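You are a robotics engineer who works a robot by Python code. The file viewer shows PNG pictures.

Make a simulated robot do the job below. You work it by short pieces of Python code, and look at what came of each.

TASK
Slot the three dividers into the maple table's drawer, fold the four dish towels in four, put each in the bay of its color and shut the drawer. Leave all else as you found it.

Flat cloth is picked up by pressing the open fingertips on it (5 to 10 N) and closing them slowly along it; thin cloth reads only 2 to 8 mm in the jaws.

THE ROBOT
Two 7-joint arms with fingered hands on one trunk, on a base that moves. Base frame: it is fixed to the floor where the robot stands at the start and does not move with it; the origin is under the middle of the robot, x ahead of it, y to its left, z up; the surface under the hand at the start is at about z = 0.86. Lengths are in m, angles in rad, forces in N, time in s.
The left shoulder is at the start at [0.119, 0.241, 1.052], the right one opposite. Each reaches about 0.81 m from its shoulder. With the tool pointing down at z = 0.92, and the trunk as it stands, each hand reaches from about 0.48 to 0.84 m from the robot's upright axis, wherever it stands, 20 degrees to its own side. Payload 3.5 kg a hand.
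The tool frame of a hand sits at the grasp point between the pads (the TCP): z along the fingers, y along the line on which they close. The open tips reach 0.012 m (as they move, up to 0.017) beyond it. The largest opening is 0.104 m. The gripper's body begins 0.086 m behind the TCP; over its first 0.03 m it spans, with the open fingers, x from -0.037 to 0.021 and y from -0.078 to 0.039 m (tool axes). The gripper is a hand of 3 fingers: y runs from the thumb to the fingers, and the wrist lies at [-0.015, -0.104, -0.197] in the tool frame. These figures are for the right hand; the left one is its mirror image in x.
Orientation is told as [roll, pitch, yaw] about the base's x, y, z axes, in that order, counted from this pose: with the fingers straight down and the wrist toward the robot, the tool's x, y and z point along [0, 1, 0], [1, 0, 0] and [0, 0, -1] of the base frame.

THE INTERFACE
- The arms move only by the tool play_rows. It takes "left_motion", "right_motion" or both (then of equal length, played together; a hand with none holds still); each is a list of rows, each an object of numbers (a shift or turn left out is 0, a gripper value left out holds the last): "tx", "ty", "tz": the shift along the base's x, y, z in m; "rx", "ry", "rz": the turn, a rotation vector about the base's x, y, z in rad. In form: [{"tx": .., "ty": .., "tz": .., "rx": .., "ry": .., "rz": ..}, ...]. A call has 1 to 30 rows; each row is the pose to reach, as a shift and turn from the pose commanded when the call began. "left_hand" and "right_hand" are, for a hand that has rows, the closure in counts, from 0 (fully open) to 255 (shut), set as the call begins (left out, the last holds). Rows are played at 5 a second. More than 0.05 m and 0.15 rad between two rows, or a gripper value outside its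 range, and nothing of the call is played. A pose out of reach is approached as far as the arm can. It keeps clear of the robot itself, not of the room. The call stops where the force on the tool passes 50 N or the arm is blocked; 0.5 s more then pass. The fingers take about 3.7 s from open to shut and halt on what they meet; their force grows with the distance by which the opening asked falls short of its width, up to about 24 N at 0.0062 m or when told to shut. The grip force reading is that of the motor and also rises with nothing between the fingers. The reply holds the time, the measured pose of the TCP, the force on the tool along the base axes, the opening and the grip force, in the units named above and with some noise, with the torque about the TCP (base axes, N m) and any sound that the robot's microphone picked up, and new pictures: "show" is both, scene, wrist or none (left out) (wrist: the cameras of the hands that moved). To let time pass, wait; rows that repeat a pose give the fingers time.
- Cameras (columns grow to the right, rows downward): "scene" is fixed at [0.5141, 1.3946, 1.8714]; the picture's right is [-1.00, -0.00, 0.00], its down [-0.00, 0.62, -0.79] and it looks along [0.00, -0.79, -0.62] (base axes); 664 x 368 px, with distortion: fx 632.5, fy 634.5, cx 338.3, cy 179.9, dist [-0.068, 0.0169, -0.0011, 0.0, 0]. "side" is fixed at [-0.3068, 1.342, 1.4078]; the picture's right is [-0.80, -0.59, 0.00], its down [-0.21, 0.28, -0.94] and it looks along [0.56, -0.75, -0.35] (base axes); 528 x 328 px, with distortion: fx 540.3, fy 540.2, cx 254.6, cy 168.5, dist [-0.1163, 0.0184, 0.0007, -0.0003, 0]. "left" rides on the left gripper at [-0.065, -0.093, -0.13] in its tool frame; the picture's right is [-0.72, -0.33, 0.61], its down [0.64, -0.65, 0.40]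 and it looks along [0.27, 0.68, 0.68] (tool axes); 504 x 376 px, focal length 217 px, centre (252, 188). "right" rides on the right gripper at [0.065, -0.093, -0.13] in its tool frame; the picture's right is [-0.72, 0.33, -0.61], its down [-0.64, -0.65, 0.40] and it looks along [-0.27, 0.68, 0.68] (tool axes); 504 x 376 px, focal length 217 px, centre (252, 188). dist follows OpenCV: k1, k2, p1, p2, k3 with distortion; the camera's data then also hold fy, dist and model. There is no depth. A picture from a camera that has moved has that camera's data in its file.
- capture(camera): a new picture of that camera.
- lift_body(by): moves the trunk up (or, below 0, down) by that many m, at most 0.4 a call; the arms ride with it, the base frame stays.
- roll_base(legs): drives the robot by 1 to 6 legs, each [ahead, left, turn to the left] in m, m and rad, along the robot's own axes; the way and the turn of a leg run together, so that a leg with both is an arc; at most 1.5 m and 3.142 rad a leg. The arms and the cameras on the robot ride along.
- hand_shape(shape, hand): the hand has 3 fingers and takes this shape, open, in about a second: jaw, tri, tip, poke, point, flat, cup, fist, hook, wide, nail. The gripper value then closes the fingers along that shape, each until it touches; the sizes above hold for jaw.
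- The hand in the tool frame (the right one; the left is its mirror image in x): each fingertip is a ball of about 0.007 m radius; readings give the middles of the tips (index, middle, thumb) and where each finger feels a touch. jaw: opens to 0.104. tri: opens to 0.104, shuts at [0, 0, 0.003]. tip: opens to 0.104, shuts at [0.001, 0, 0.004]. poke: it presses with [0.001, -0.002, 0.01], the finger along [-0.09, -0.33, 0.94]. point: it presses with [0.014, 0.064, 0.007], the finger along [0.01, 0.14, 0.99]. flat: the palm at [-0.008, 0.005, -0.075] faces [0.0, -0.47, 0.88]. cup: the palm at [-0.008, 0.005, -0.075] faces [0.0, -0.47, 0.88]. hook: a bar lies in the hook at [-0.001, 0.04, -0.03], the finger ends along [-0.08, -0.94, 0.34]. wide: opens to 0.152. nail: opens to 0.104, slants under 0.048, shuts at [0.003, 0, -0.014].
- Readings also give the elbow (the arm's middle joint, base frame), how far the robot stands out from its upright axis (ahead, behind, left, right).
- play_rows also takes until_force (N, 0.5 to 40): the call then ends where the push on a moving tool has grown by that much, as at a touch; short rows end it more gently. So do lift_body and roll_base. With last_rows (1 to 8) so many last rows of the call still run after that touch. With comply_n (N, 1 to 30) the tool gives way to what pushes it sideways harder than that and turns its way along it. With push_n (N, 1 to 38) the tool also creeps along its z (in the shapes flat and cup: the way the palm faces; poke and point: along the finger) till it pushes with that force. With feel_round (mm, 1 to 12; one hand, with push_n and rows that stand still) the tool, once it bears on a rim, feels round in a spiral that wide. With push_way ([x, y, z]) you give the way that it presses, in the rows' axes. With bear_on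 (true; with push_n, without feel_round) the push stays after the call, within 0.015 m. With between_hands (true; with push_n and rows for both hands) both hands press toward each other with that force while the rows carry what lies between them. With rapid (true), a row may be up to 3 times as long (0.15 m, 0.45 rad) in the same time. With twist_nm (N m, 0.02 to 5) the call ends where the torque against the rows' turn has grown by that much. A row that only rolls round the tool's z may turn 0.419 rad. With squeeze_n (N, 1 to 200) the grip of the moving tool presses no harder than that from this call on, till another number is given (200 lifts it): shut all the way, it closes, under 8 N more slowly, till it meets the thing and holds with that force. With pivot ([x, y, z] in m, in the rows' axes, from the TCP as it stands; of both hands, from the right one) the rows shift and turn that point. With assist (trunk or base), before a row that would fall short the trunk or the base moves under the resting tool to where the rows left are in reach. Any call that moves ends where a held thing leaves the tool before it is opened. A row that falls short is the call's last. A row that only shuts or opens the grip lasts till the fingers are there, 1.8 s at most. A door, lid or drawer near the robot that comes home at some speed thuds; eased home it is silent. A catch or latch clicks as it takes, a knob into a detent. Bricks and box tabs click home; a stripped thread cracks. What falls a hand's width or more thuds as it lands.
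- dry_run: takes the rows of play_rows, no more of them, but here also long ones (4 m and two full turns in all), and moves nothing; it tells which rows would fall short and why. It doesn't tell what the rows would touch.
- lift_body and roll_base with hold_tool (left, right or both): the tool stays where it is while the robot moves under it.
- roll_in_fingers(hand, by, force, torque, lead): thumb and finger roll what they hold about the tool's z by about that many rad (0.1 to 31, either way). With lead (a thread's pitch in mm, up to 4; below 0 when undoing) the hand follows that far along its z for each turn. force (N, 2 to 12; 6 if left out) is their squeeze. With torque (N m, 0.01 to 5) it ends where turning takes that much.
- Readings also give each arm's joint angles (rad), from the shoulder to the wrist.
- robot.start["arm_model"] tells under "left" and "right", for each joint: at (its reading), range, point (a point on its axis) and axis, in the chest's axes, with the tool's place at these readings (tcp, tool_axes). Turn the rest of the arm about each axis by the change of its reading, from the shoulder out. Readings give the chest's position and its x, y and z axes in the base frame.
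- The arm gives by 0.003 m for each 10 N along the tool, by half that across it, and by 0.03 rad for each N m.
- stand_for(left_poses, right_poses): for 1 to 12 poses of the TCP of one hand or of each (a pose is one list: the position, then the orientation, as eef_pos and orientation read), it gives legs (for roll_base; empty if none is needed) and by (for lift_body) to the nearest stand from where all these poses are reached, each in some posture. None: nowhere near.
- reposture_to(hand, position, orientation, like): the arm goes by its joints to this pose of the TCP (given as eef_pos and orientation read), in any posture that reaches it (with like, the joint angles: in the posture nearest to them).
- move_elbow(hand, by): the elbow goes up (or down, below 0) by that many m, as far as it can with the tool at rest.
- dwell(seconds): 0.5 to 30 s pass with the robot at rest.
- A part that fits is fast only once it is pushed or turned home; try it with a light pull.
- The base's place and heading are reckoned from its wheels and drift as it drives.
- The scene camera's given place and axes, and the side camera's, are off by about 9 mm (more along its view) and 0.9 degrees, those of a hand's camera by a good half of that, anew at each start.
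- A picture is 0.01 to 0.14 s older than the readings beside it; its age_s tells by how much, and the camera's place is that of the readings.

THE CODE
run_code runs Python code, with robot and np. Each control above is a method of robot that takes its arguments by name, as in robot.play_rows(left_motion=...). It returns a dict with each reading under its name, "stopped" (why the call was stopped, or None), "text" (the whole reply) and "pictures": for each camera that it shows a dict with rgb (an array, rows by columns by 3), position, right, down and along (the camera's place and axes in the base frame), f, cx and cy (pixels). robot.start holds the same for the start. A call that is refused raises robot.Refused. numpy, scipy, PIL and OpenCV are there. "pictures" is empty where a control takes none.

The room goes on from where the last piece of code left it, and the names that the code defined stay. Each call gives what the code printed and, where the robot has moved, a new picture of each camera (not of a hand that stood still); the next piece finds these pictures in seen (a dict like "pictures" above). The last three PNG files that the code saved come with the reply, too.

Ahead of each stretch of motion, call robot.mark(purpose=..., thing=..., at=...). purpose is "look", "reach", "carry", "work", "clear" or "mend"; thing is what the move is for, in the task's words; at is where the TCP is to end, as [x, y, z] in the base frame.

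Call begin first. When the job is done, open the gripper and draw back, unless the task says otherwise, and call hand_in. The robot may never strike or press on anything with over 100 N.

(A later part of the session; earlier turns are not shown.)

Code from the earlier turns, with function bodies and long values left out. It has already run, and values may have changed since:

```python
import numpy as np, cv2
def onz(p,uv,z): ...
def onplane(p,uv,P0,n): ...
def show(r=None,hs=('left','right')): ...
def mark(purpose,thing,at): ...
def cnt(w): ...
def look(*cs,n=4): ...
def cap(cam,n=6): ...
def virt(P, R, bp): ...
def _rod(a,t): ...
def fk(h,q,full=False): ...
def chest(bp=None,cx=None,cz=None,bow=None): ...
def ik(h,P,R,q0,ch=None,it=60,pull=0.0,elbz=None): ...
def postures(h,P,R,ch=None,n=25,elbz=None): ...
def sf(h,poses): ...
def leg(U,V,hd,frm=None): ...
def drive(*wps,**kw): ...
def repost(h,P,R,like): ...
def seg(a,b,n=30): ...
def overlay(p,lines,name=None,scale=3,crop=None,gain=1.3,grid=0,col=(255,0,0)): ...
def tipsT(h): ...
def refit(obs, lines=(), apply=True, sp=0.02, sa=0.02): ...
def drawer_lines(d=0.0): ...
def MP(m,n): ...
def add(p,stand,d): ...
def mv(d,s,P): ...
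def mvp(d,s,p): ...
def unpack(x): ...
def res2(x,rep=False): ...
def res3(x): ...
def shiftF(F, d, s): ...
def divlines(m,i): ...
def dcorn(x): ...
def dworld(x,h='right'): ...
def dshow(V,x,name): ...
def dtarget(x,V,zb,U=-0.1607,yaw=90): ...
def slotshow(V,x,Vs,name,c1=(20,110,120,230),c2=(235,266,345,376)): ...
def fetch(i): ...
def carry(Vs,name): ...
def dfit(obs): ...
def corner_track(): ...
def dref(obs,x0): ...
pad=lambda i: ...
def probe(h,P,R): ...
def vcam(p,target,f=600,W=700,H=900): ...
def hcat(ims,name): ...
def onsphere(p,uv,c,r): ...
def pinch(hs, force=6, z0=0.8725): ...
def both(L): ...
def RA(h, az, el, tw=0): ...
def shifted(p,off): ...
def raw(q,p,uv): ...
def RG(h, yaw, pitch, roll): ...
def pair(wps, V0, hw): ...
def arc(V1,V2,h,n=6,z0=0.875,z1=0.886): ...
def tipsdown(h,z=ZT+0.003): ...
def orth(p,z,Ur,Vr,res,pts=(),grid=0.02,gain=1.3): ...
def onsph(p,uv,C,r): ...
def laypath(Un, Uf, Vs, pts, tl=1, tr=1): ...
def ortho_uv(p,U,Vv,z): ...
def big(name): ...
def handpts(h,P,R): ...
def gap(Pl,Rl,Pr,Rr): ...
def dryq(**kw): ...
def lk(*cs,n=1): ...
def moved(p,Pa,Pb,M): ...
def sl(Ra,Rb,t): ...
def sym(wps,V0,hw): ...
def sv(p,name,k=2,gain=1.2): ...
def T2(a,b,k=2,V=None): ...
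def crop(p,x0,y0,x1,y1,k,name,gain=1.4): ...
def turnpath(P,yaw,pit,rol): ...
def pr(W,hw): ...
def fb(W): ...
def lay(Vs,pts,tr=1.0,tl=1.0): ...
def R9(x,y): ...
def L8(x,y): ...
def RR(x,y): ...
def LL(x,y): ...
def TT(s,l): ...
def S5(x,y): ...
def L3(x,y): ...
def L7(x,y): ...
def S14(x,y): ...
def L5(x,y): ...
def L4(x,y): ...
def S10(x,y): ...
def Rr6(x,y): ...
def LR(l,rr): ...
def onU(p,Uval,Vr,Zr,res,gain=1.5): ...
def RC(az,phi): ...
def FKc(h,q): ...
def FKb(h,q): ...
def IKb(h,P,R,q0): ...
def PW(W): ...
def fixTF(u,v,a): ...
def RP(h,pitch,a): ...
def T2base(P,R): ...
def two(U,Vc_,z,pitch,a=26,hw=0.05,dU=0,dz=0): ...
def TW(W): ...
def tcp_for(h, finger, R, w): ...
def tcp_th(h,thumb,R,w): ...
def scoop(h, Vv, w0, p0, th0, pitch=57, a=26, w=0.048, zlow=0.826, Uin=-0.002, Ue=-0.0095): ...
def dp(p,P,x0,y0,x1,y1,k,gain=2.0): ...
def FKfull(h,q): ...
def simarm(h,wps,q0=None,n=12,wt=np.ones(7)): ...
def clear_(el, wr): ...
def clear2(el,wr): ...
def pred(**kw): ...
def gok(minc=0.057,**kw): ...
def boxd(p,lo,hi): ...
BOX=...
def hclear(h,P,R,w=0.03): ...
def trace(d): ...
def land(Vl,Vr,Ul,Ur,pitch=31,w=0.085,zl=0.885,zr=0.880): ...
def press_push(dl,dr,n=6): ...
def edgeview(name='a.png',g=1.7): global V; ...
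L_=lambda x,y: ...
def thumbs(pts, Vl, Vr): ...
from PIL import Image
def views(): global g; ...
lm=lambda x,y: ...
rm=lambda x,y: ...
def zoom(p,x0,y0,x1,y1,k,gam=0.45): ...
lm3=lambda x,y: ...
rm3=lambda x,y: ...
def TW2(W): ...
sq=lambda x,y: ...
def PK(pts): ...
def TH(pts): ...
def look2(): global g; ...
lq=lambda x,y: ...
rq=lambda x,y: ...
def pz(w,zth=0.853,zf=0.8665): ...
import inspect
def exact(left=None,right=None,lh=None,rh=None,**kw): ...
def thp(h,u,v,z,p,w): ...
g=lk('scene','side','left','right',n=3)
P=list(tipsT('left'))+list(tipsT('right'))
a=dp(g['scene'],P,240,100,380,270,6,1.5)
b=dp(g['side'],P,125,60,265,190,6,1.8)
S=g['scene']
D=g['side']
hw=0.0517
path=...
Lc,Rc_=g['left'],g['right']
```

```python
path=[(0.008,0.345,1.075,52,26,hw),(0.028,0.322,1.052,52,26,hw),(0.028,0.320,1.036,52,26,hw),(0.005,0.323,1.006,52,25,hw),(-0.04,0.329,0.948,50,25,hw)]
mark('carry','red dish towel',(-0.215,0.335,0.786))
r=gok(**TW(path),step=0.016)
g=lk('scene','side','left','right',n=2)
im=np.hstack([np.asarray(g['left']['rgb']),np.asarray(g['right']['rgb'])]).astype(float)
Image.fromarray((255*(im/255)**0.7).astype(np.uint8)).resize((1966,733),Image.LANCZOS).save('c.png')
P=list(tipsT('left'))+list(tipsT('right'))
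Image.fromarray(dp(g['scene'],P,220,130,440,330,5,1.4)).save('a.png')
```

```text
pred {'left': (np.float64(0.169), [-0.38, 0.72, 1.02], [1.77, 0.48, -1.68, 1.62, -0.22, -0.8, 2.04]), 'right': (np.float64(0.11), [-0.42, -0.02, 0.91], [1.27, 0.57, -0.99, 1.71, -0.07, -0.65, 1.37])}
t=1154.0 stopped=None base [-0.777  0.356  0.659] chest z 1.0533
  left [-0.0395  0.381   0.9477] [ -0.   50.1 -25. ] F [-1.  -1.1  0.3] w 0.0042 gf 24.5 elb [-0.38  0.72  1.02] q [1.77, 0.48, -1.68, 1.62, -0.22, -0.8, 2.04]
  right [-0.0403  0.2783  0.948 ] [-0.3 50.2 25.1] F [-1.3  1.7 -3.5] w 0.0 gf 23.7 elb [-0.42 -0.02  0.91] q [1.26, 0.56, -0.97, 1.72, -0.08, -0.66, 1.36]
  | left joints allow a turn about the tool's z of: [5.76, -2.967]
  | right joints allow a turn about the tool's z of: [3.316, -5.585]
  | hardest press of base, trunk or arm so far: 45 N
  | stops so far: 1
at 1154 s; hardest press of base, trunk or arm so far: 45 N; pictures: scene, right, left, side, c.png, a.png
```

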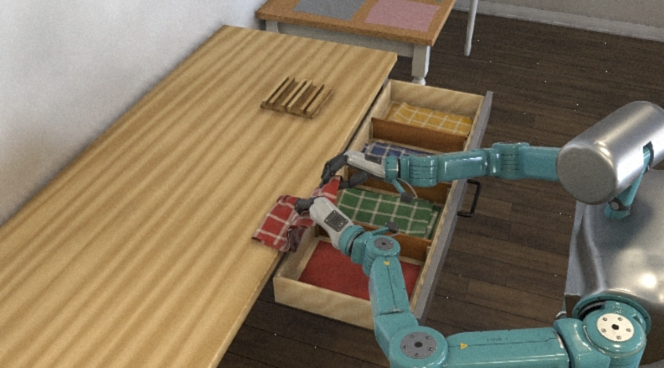

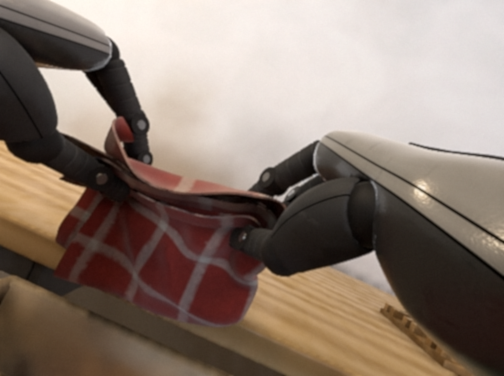

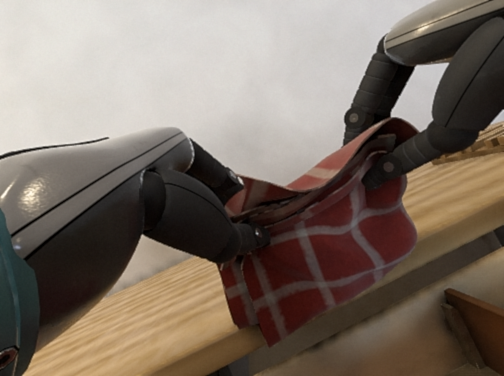

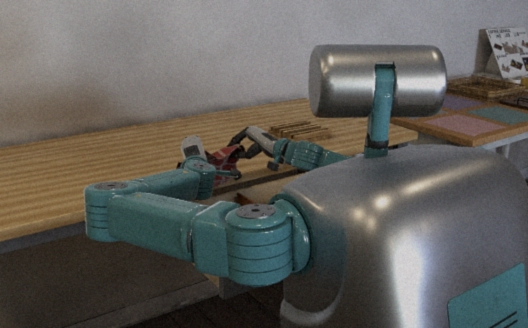

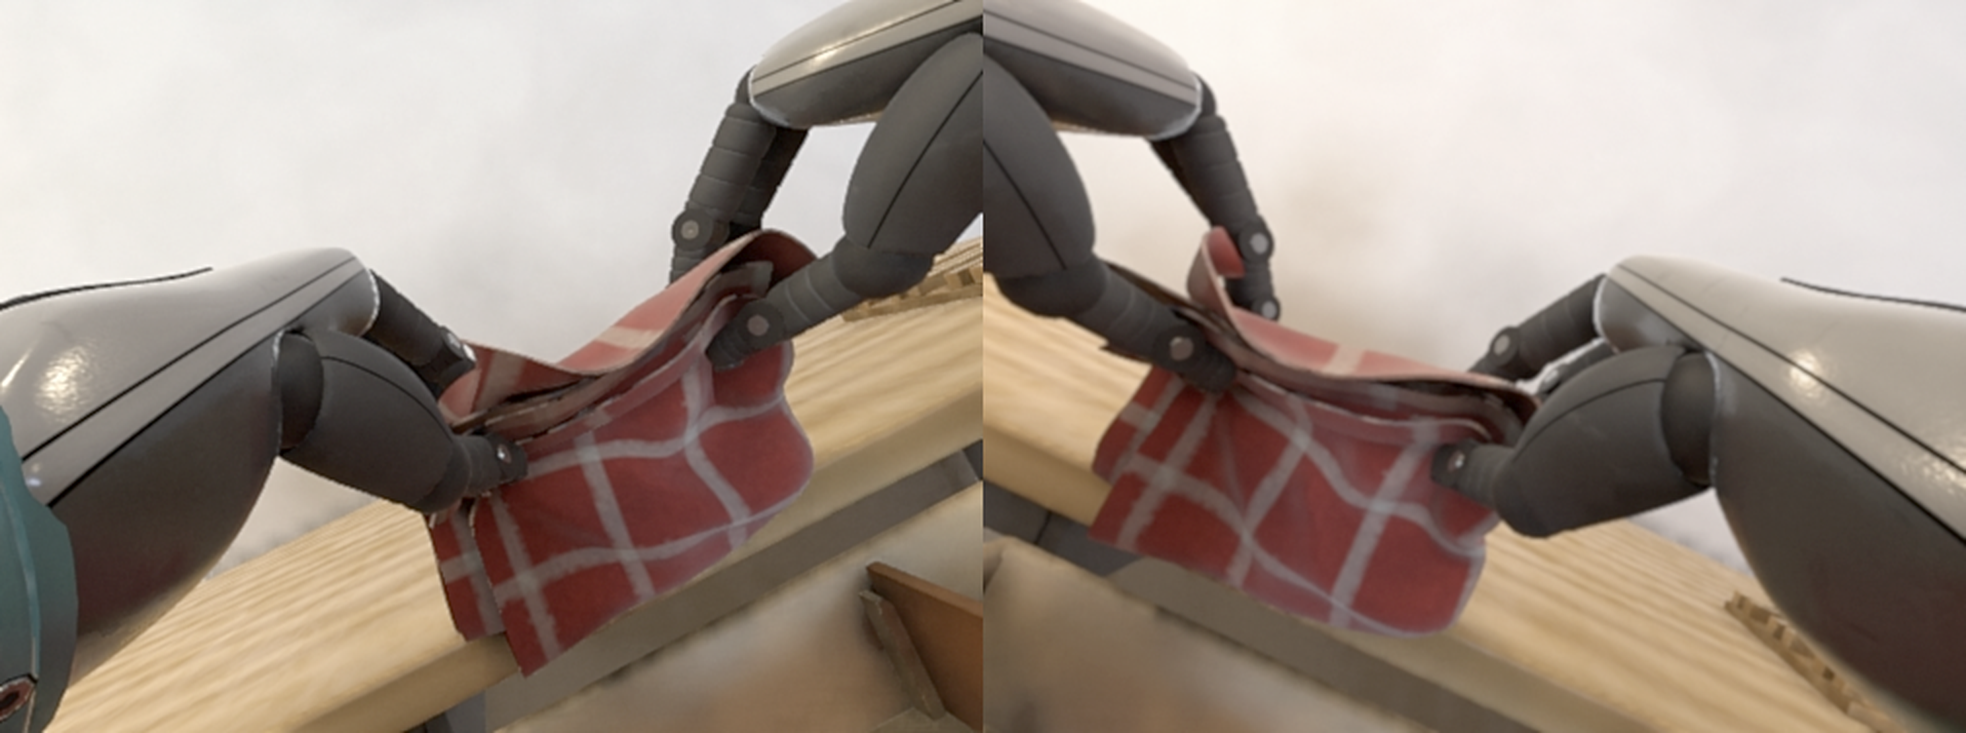

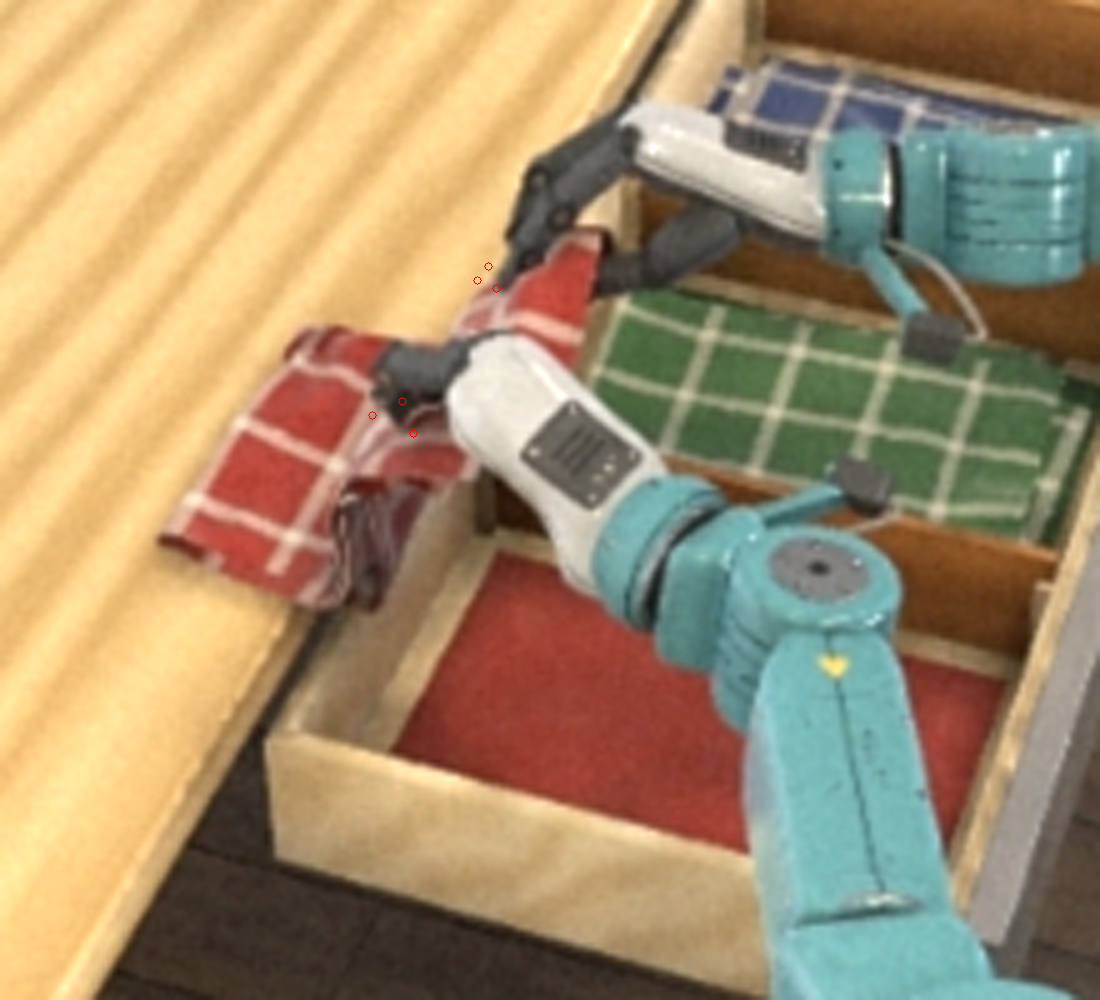

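```python
Lc,Rc_=g['left'],g['right']
hcat([crop(Lc,330,200,504,376,5.4,None,2.4),crop(Rc_,0,200,174,376,5.4,None,2.4)],'a.png')
k=1966/1008
for nm,p,uv,z in [('div end',Lc,(872/k,565/k),0.808),('div top',Lc,(980/k,601/k),0.808),('under edge',Lc,(410/k,722/k),0.83),('under edge',Lc,(975/k,441/k),0.83),('corner',Rc_,((1000-983)/k,537/k),0.808),('under edge',Rc_,((990-983)/k,480/k),0.83),('under edge',Rc_,((1480-983)/k,705/k),0.83)]:
    print(nm,np.round(onz(p,uv,z),4))
S=g['scene']
for nm,uv in [('tail L',(162,542)),('tail R',(287,352)),('edge L',(320,608)),('sag L',(370,610))]:
    print(nm,np.round(onz(S,(220+uv[0]/5,130+uv[1]/5),0.868),3))
```

```text
div end [0.0044 0.2374 0.808 ]
div top [-0.0377  0.2316  0.808 ]
under edge [0.0168 0.4821 0.83  ]
under edge [0.0221 0.1418 0.83  ]
corner [0.0104 0.4739 0.808 ]
under edge [0.0115 0.4932 0.83  ]
under edge [0.0178 0.2199 0.83  ]
tail L [0.068 0.417 0.868]
tail R [0.067 0.278 0.868]
edge L [-0.016  0.43   0.868]
sag L [-0.038  0.424  0.868]
at 1154 s; hardest press of base, trunk or arm so far: 45 N; pictures: a.png
```

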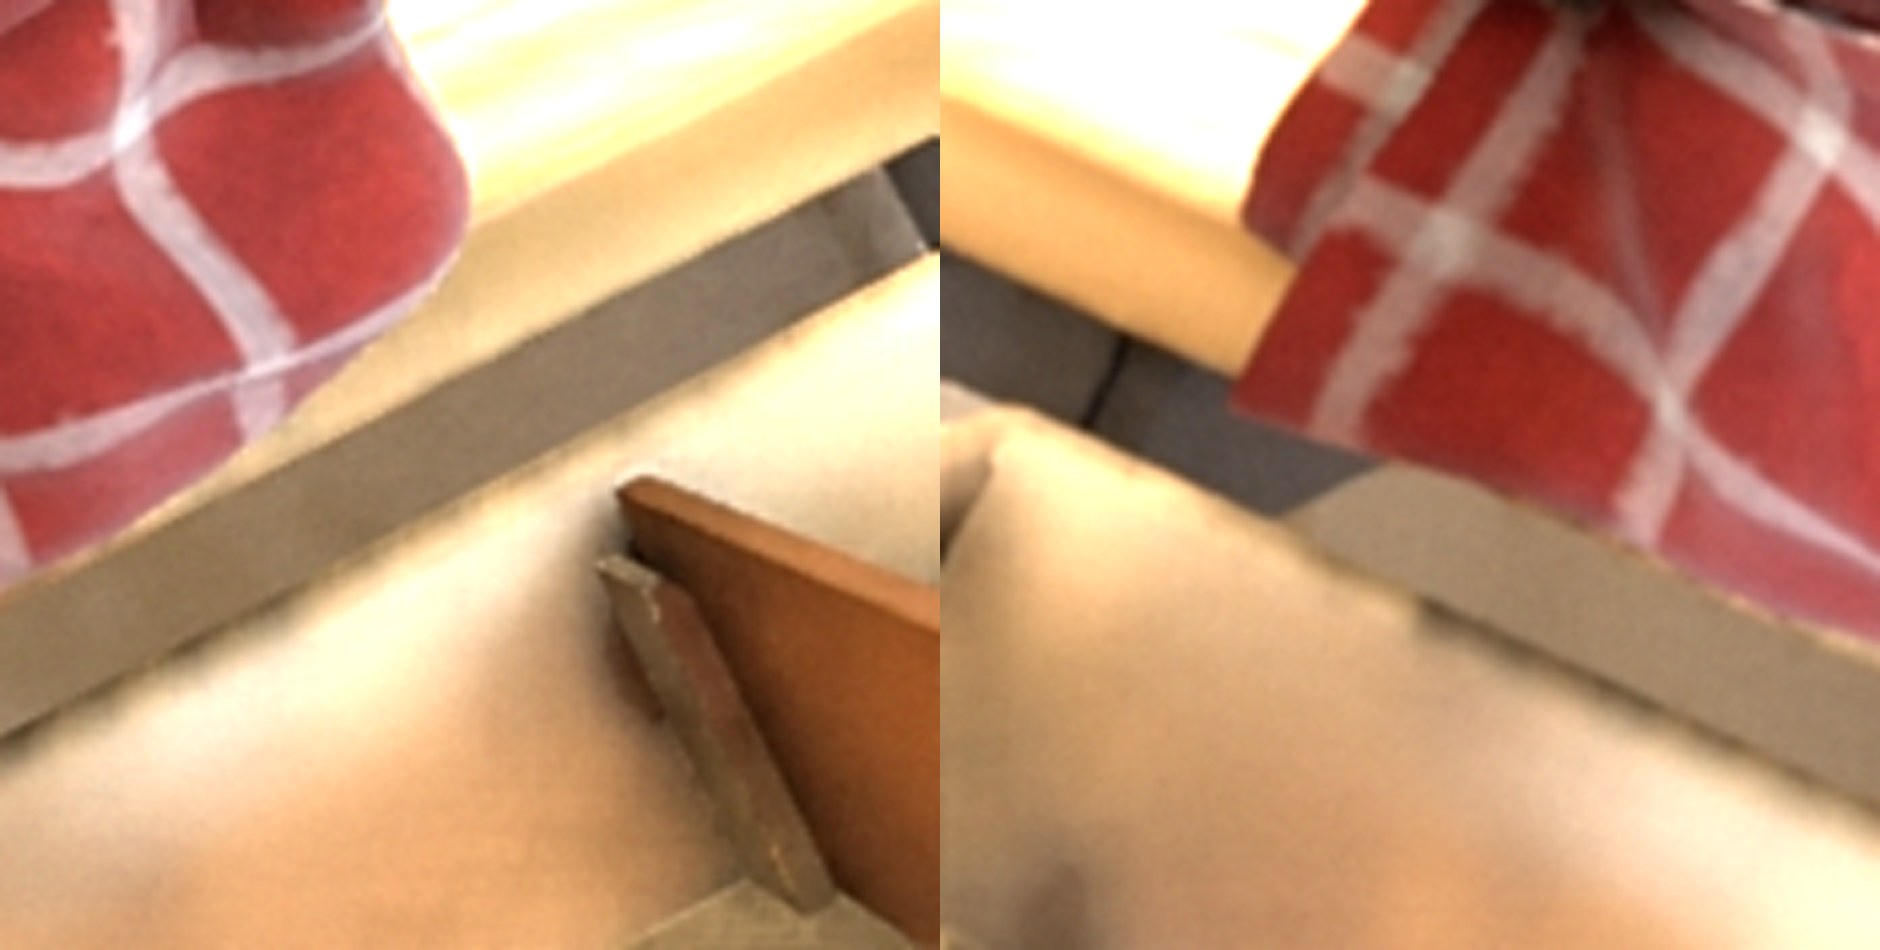

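```python
lq_=lambda x,y:(330+x/5.4-0.5,200+y/5.4-0.5);rq_=lambda x,y:((x-940)/5.4-0.5,200+y/5.4-0.5)
for nm,p,uv,z in [('div end near',Lc,lq_(616,492),0.808),('div end far',Lc,lq_(650,476),0.808),('div near edge',Lc,lq_(938,632),0.808),('div far edge',Lc,lq_(938,590),0.808),('under',Lc,lq_(938,135),0.83),('under',Lc,lq_(5,605),0.83),('inner corner',Rc_,rq_(995,455),0.808),('under',Rc_,rq_(942,245),0.83),('under',Rc_,rq_(1875,660),0.83)]:
    print(nm,np.round(onz(p,uv,z),4))
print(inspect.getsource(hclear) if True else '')
```

```text
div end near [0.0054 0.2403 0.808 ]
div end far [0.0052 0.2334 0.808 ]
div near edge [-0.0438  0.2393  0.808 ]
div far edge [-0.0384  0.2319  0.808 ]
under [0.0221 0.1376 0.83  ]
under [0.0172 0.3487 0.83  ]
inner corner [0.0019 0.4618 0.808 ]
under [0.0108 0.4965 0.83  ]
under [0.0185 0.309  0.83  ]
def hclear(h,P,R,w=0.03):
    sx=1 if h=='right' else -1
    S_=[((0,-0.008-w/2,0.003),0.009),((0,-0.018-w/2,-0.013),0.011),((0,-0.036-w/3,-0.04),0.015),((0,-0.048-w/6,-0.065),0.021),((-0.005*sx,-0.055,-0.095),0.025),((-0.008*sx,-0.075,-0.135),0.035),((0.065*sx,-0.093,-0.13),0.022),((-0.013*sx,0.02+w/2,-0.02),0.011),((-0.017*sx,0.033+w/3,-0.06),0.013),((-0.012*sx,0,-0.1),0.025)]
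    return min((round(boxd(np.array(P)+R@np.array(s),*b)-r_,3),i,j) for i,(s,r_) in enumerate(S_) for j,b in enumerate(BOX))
at 1154 s; hardest press of base, trunk or arm so far: 45 N; pictures: none, as the robot has not moved
```

```python
fixTF(0.0232,0.0075,0.022)
show();print(BOX)
for Vc_ in (0.328,0.333,0.338):
  for al,ar in ((25,25),(27,22),(27,19)):
    out=[]
    for u,z,p,w in [(-0.152,0.856,34,0),(-0.192,0.816,22,0),(-0.215,0.784,15,0),(-0.215,0.784,15,0.033),(-0.235,0.802,10,0.033),(-0.25,0.832,9,0.033)]:
        out.append((hclear('left',(u,Vc_+hw,z),RP('left',p,al),w),hclear('right',(u,Vc_-hw,z),RP('right',p,ar),w)))
    print(Vc_,al,ar,min(o[0] for o in out),min(o[1] for o in out))
```

```text
t=1154.0 stopped=None base [-0.793  0.366 -0.601] chest z 1.0533
  left [-0.0545  0.3747  0.9477] [ -1.3  50.1 -25. ] F [-1.1 -1.1  0.3] w 0.0042 gf 24.5 elb [-0.39  0.72  1.02] q [1.77, 0.48, -1.68, 1.62, -0.22, -0.8, 2.04]
  right [-0.0575  0.2722  0.948 ] [-1.6 50.2 25.1] F [-1.3  1.7 -3.5] w 0.0 gf 23.7 elb [-0.44 -0.02  0.91] q [1.26, 0.56, -0.97, 1.72, -0.08, -0.66, 1.36]
  | left joints allow a turn about the tool's z of: [5.76, -2.967]
  | right joints allow a turn about the tool's z of: [3.316, -5.585]
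  | hardest press of base, trunk or arm so far: 45 N
  | stops so far: 1
[((-0.3416, -0.476, 0.7), (-0.323, 0.476, 0.8255)), ((-0.323, -0.465, 0.7), (-0.311, 0.465, 0.808)), ((-0.01, -0.465, 0.7), (0.002, 0.465, 0.808)), ((0, -0.557, 0.83), (0.65, 1.13, 0.859)), ((-0.311, 0.224, 0.7), (-0.01, 0.232, 0.808)), ((-0.311, -0.004, 0.7), (-0.01, 0.004, 0.808)), ((-0.311, -0.232, 0.7), (-0.01, -0.224, 0.808)), ((-0.311, 0.453, 0.7), (-0.01, 0.465, 0.808)), ((-0.311, -0.465, 0.7), (-0.01, -0.453, 0.808))]
0.328 25 25 (np.float64(0.014), 3, 1) (np.float64(0.004), 3, 4)
0.328 27 22 (np.float64(0.013), 3, 1) (np.float64(0.008), 3, 4)
0.328 27 19 (np.float64(0.013), 3, 1) (np.float64(0.011), 3, 4)
0.333 25 25 (np.float64(0.014), 3, 1) (np.float64(0.008), 3, 4)
0.333 27 22 (np.float64(0.013), 3, 1) (np.float64(0.011), 3, 4)
0.333 27 19 (np.float64(0.013), 3, 1) (np.float64(0.014), 3, 4)
0.338 25 25 (np.float64(0.014), 3, 1) (np.float64(0.012), 3, 4)
0.338 27 22 (np.float64(0.013), 3, 1) (np.float64(0.014), 3, 1)
0.338 27 19 (np.float64(0.013), 3, 1) (np.float64(0.015), 3, 1)
at 1154 s; hardest press of base, trunk or arm so far: 45 N; pictures: none, as the robot has not moved
```

```python
path=[(-0.080,0.328,0.93,48,26,24,hw),(-0.104,0.331,0.898,44,26.5,23,hw),(-0.15,0.334,0.855,34,27,22,hw)]
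r=gok(**TW2(path),step=0.012)
g=lk('scene','side','left','right',n=2)
im=np.hstack([np.asarray(g['left']['rgb']),np.asarray(g['right']['rgb'])]).astype(float)
Image.fromarray((255*(im/255)**0.7).astype(np.uint8)).resize((1966,733),Image.LANCZOS).save('c.png')
P=list(tipsT('left'))+list(tipsT('right'))
Image.fromarray(dp(g['scene'],P,240,150,460,340,5,1.4)).save('a.png')
```

```text
pred {'left': (np.float64(0.112), [-0.41, 0.75, 1.0], [1.68, 0.61, -1.74, 1.95, -0.06, -0.98, 2.04]), 'right': (np.float64(0.105), [-0.48, -0.04, 0.89], [1.13, 0.66, -1.05, 2.01, 0.05, -0.96, 1.36])}
t=1157.1 stopped=None base [-0.793  0.366 -0.601] chest z 1.0541
  left [-0.1506  0.386   0.8554] [  0.   33.8 -26.9] F [-1.2 -1.6  0.5] w 0.0042 gf 24.2 elb [-0.41  0.75  1.  ] q [1.68, 0.61, -1.74, 1.95, -0.05, -0.98, 2.04]
  right [-0.1503  0.2814  0.8551] [ 0.2 34.1 22. ] F [-0.7  2.9 -2.5] w 0.0 gf 23.8 elb [-0.48 -0.04  0.89] q [1.12, 0.66, -1.05, 2.01, 0.05, -0.95, 1.36]
  | left joints allow a turn about the tool's z of: [5.934, -2.094]
  | right joints allow a turn about the tool's z of: [1.745, -5.76]
  | hardest press of base, trunk or arm so far: 45 N
  | stops so far: 1
at 1158 s; hardest press of base, trunk or arm so far: 45 N; pictures: scene, right, left, side, c.png, a.png
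```

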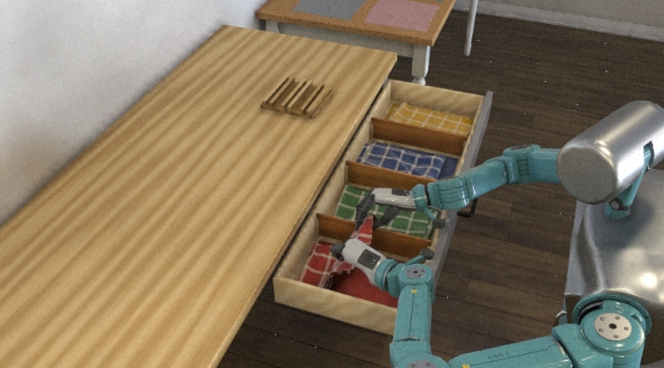

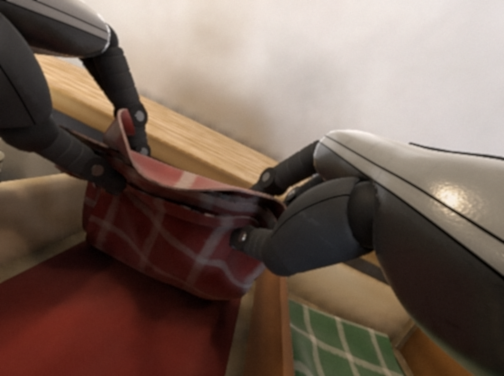

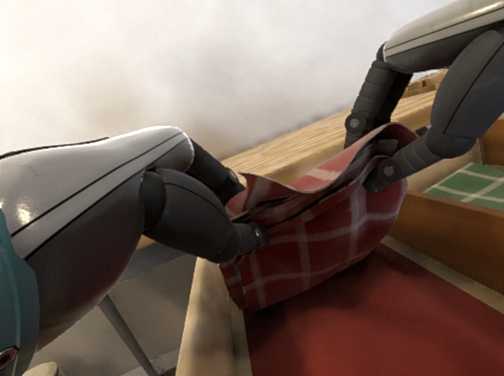

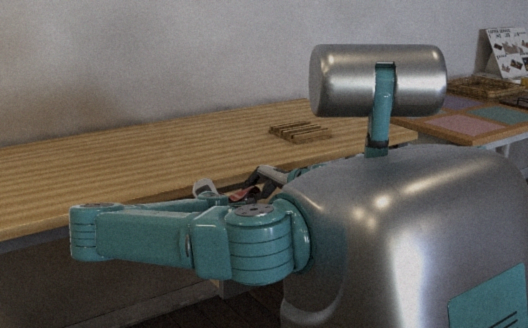

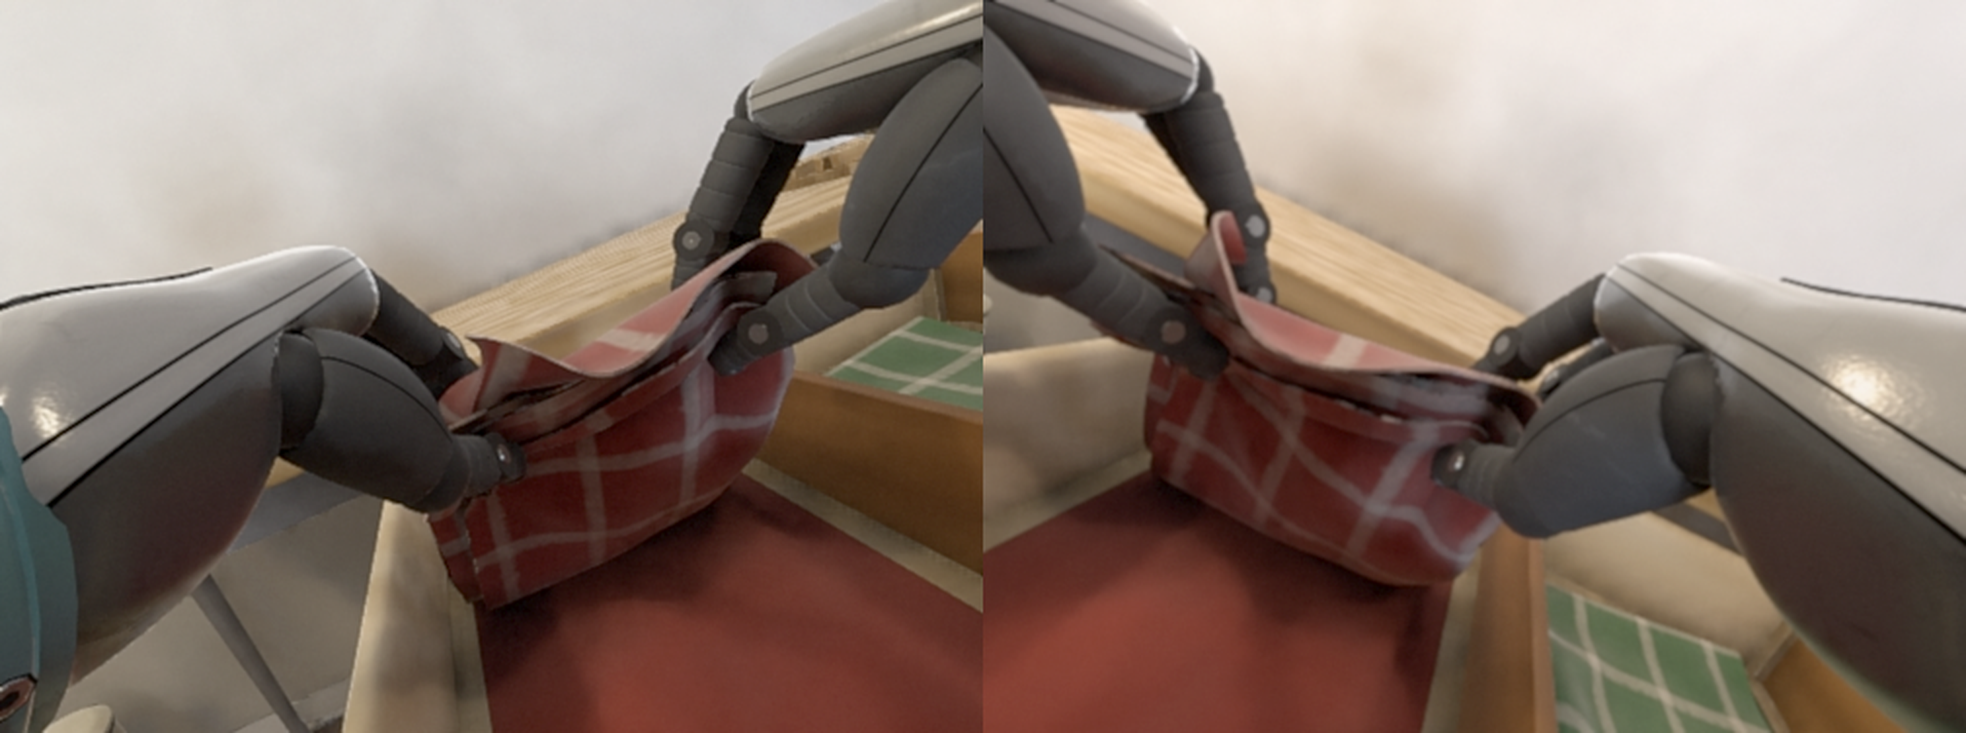

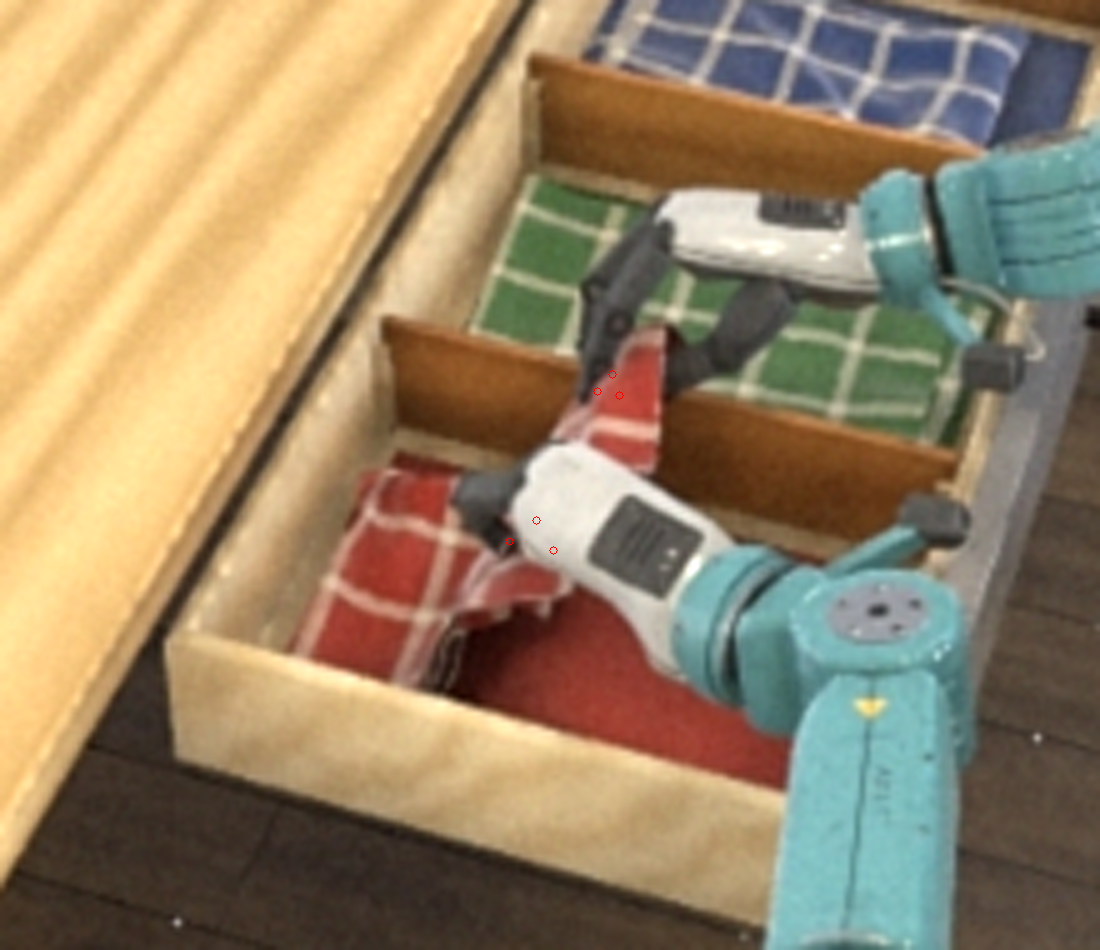

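```python
path=[(-0.19,0.334,0.816,22,27,22,hw),(-0.215,0.334,0.785,15,27,22,hw)]
r=gok(**TW2(path),step=0.012)
g=lk('scene','side','left','right',n=2)
im=np.hstack([np.asarray(g['left']['rgb']),np.asarray(g['right']['rgb'])]).astype(float)
Image.fromarray((255*(im/255)**0.7).astype(np.uint8)).resize((1966,733),Image.LANCZOS).save('c.png')
P=list(tipsT('left'))+list(tipsT('right'))
Image.fromarray(dp(g['scene'],P,240,150,460,340,5,1.4)).save('a.png')
```

```text
pred {'left': (np.float64(0.098), [-0.41, 0.75, 0.99], [1.66, 0.62, -1.79, 2.04, 0.22, -1.0, 2.02]), 'right': (np.float64(0.104), [-0.49, -0.05, 0.89], [1.09, 0.7, -1.09, 2.09, 0.3, -1.12, 1.37])}
t=1160.0 stopped=None base [-0.793  0.366 -0.601] chest z 1.0538
  left [-0.2152  0.3857  0.7849] [ -0.1  15.  -27.2] F [-0.5 -0.8  0.4] w 0.004 gf 23.9 elb [-0.41  0.76  0.99] q [1.64, 0.62, -1.78, 2.04, 0.22, -1.0, 2.01]
  right [-0.2149  0.2831  0.7851] [ 0.  14.7 22. ] F [-0.4  2.3 -1. ] w 0.0 gf 23.7 elb [-0.49 -0.05  0.89] q [1.09, 0.7, -1.1, 2.09, 0.31, -1.12, 1.37]
  | left joints allow a turn about the tool's z of: [6.109, -1.92]
  | right joints allow a turn about the tool's z of: [1.92, -0.873]
  | hardest press of base, trunk or arm so far: 45 N
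  | stops so far: 1
at 1160 s; hardest press of base, trunk or arm so far: 45 N; pictures: scene, right, left, side, c.png, a.png
```

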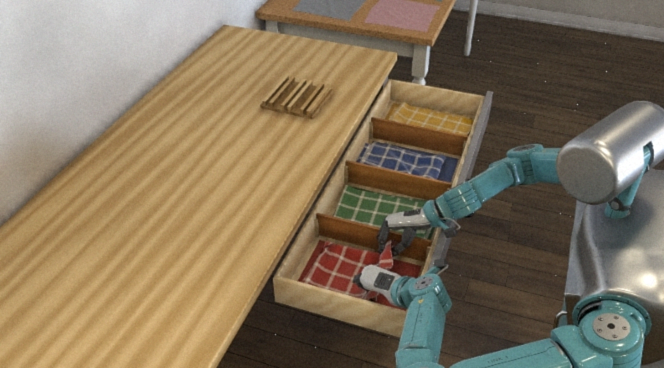

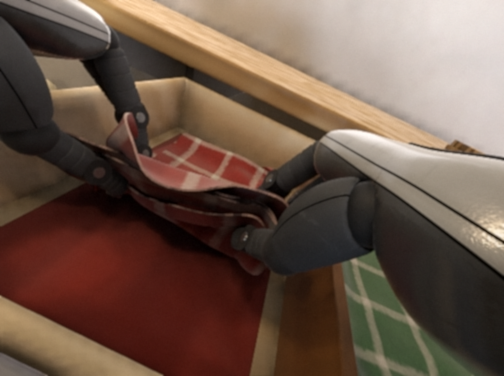

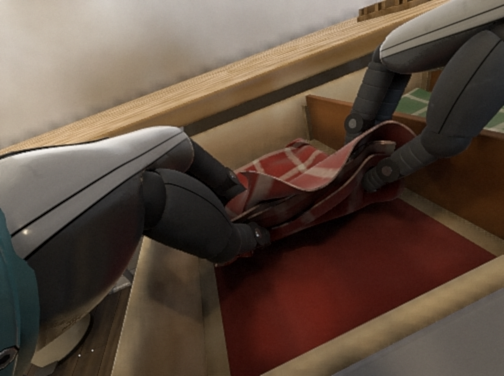

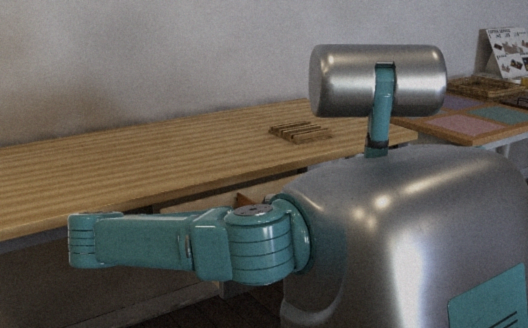

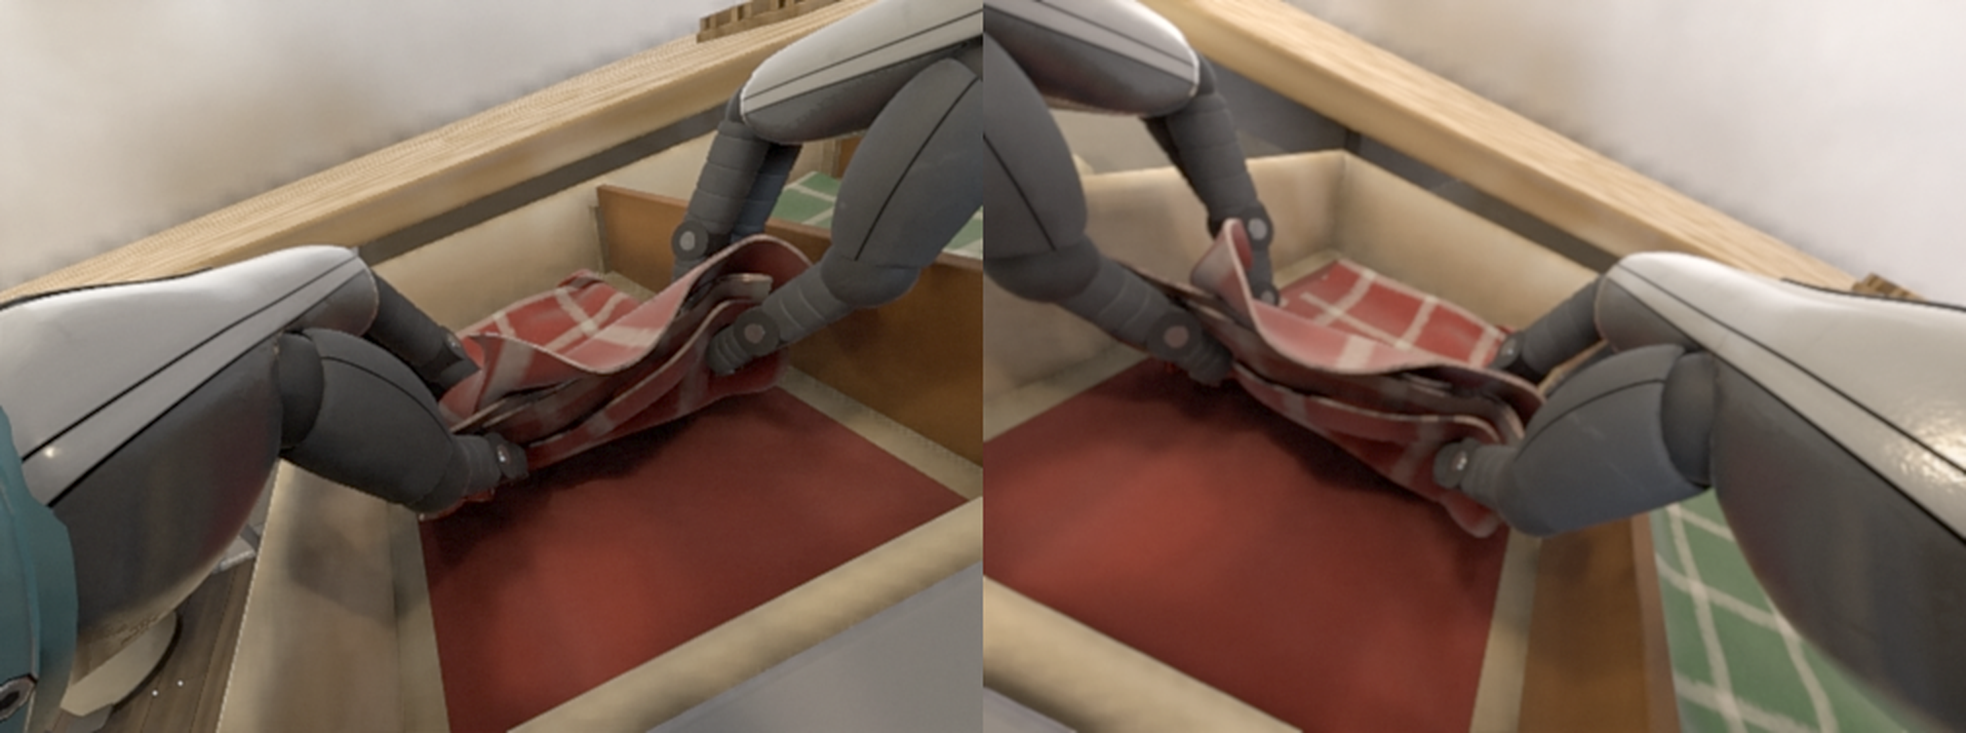

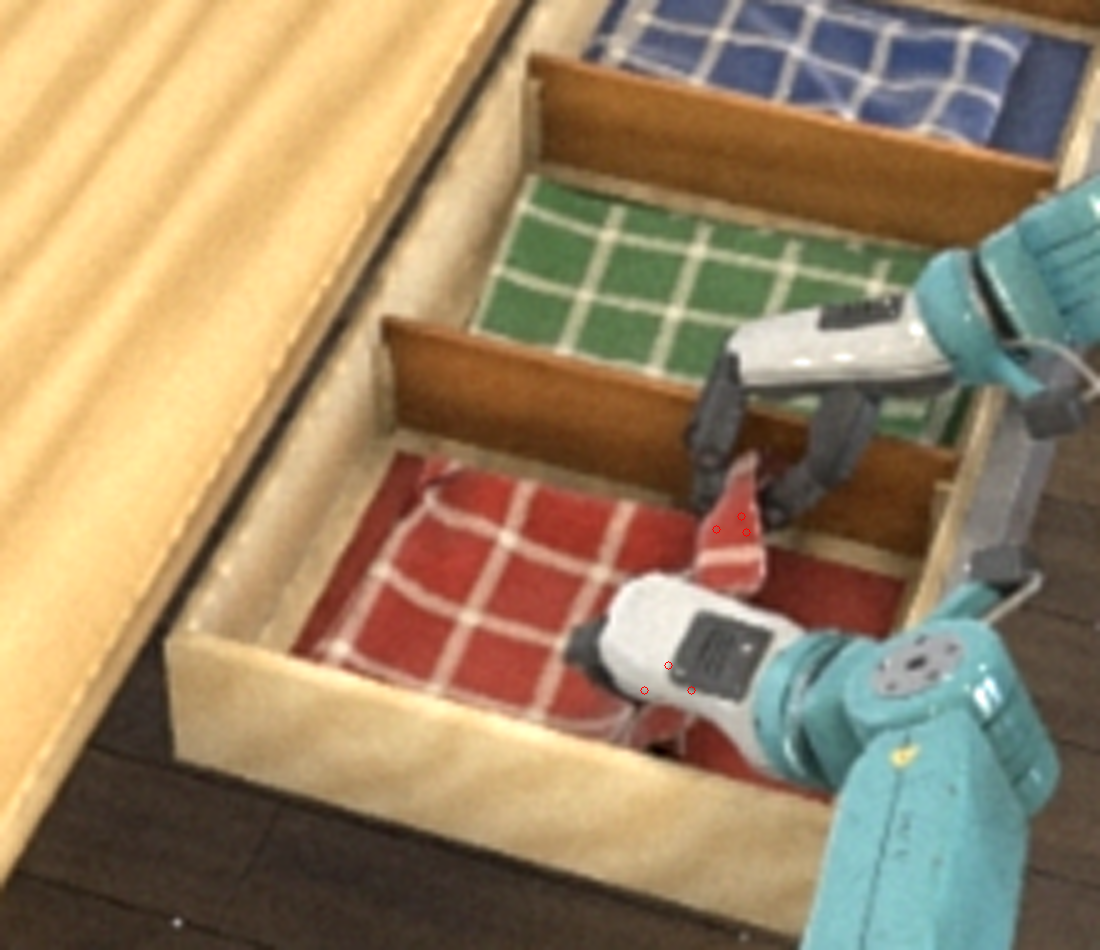

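```python
mark('clear','red dish towel',(-0.24,0.334,0.905))
Wx=TW2([(-0.215-0.0008*i,0.334,0.785+0.0004*i,15-0.3*i,27,22,hw) for i in range(1,7)])
r=exact(**Wx,lh=cnt(0.033),rh=cnt(0.033))
g=lk('scene','side','left','right',n=2)
im=np.hstack([np.asarray(g['left']['rgb']),np.asarray(g['right']['rgb'])]).astype(float)
Image.fromarray((255*(im/255)**0.7).astype(np.uint8)).resize((1966,733),Image.LANCZOS).save('c.png')
P=list(tipsT('left'))+list(tipsT('right'))
Image.fromarray(dp(g['scene'],P,240,150,460,340,5,1.4)).save('a.png')
```

```text
t=1161.9 stopped=None base [-0.793  0.366 -0.601] chest z 1.0537
  left [-0.2189  0.3865  0.7875] [  0.   13.3 -27.2] F [-0.6  0.9  0.7] w 0.0323 gf 0.0 elb [-0.41  0.76  0.99] q [1.66, 0.63, -1.77, 2.05, 0.28, -1.0, 2.0]
  right [-0.2195  0.2813  0.7871] [-0.1 13.1 21.9] F [-0.1 -0.2 -0.9] w 0.0336 gf 0.0 elb [-0.49 -0.05  0.89] q [1.1, 0.7, -1.09, 2.1, 0.35, -1.15, 1.36]
  | left joints allow a turn about the tool's z of: [6.109, -1.92]
  | right joints allow a turn about the tool's z of: [1.92, -0.873]
  | hardest press of base, trunk or arm so far: 45 N
  | stops so far: 1
at 1162 s; hardest press of base, trunk or arm so far: 45 N; pictures: scene, right, left, side, c.png, a.png
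```

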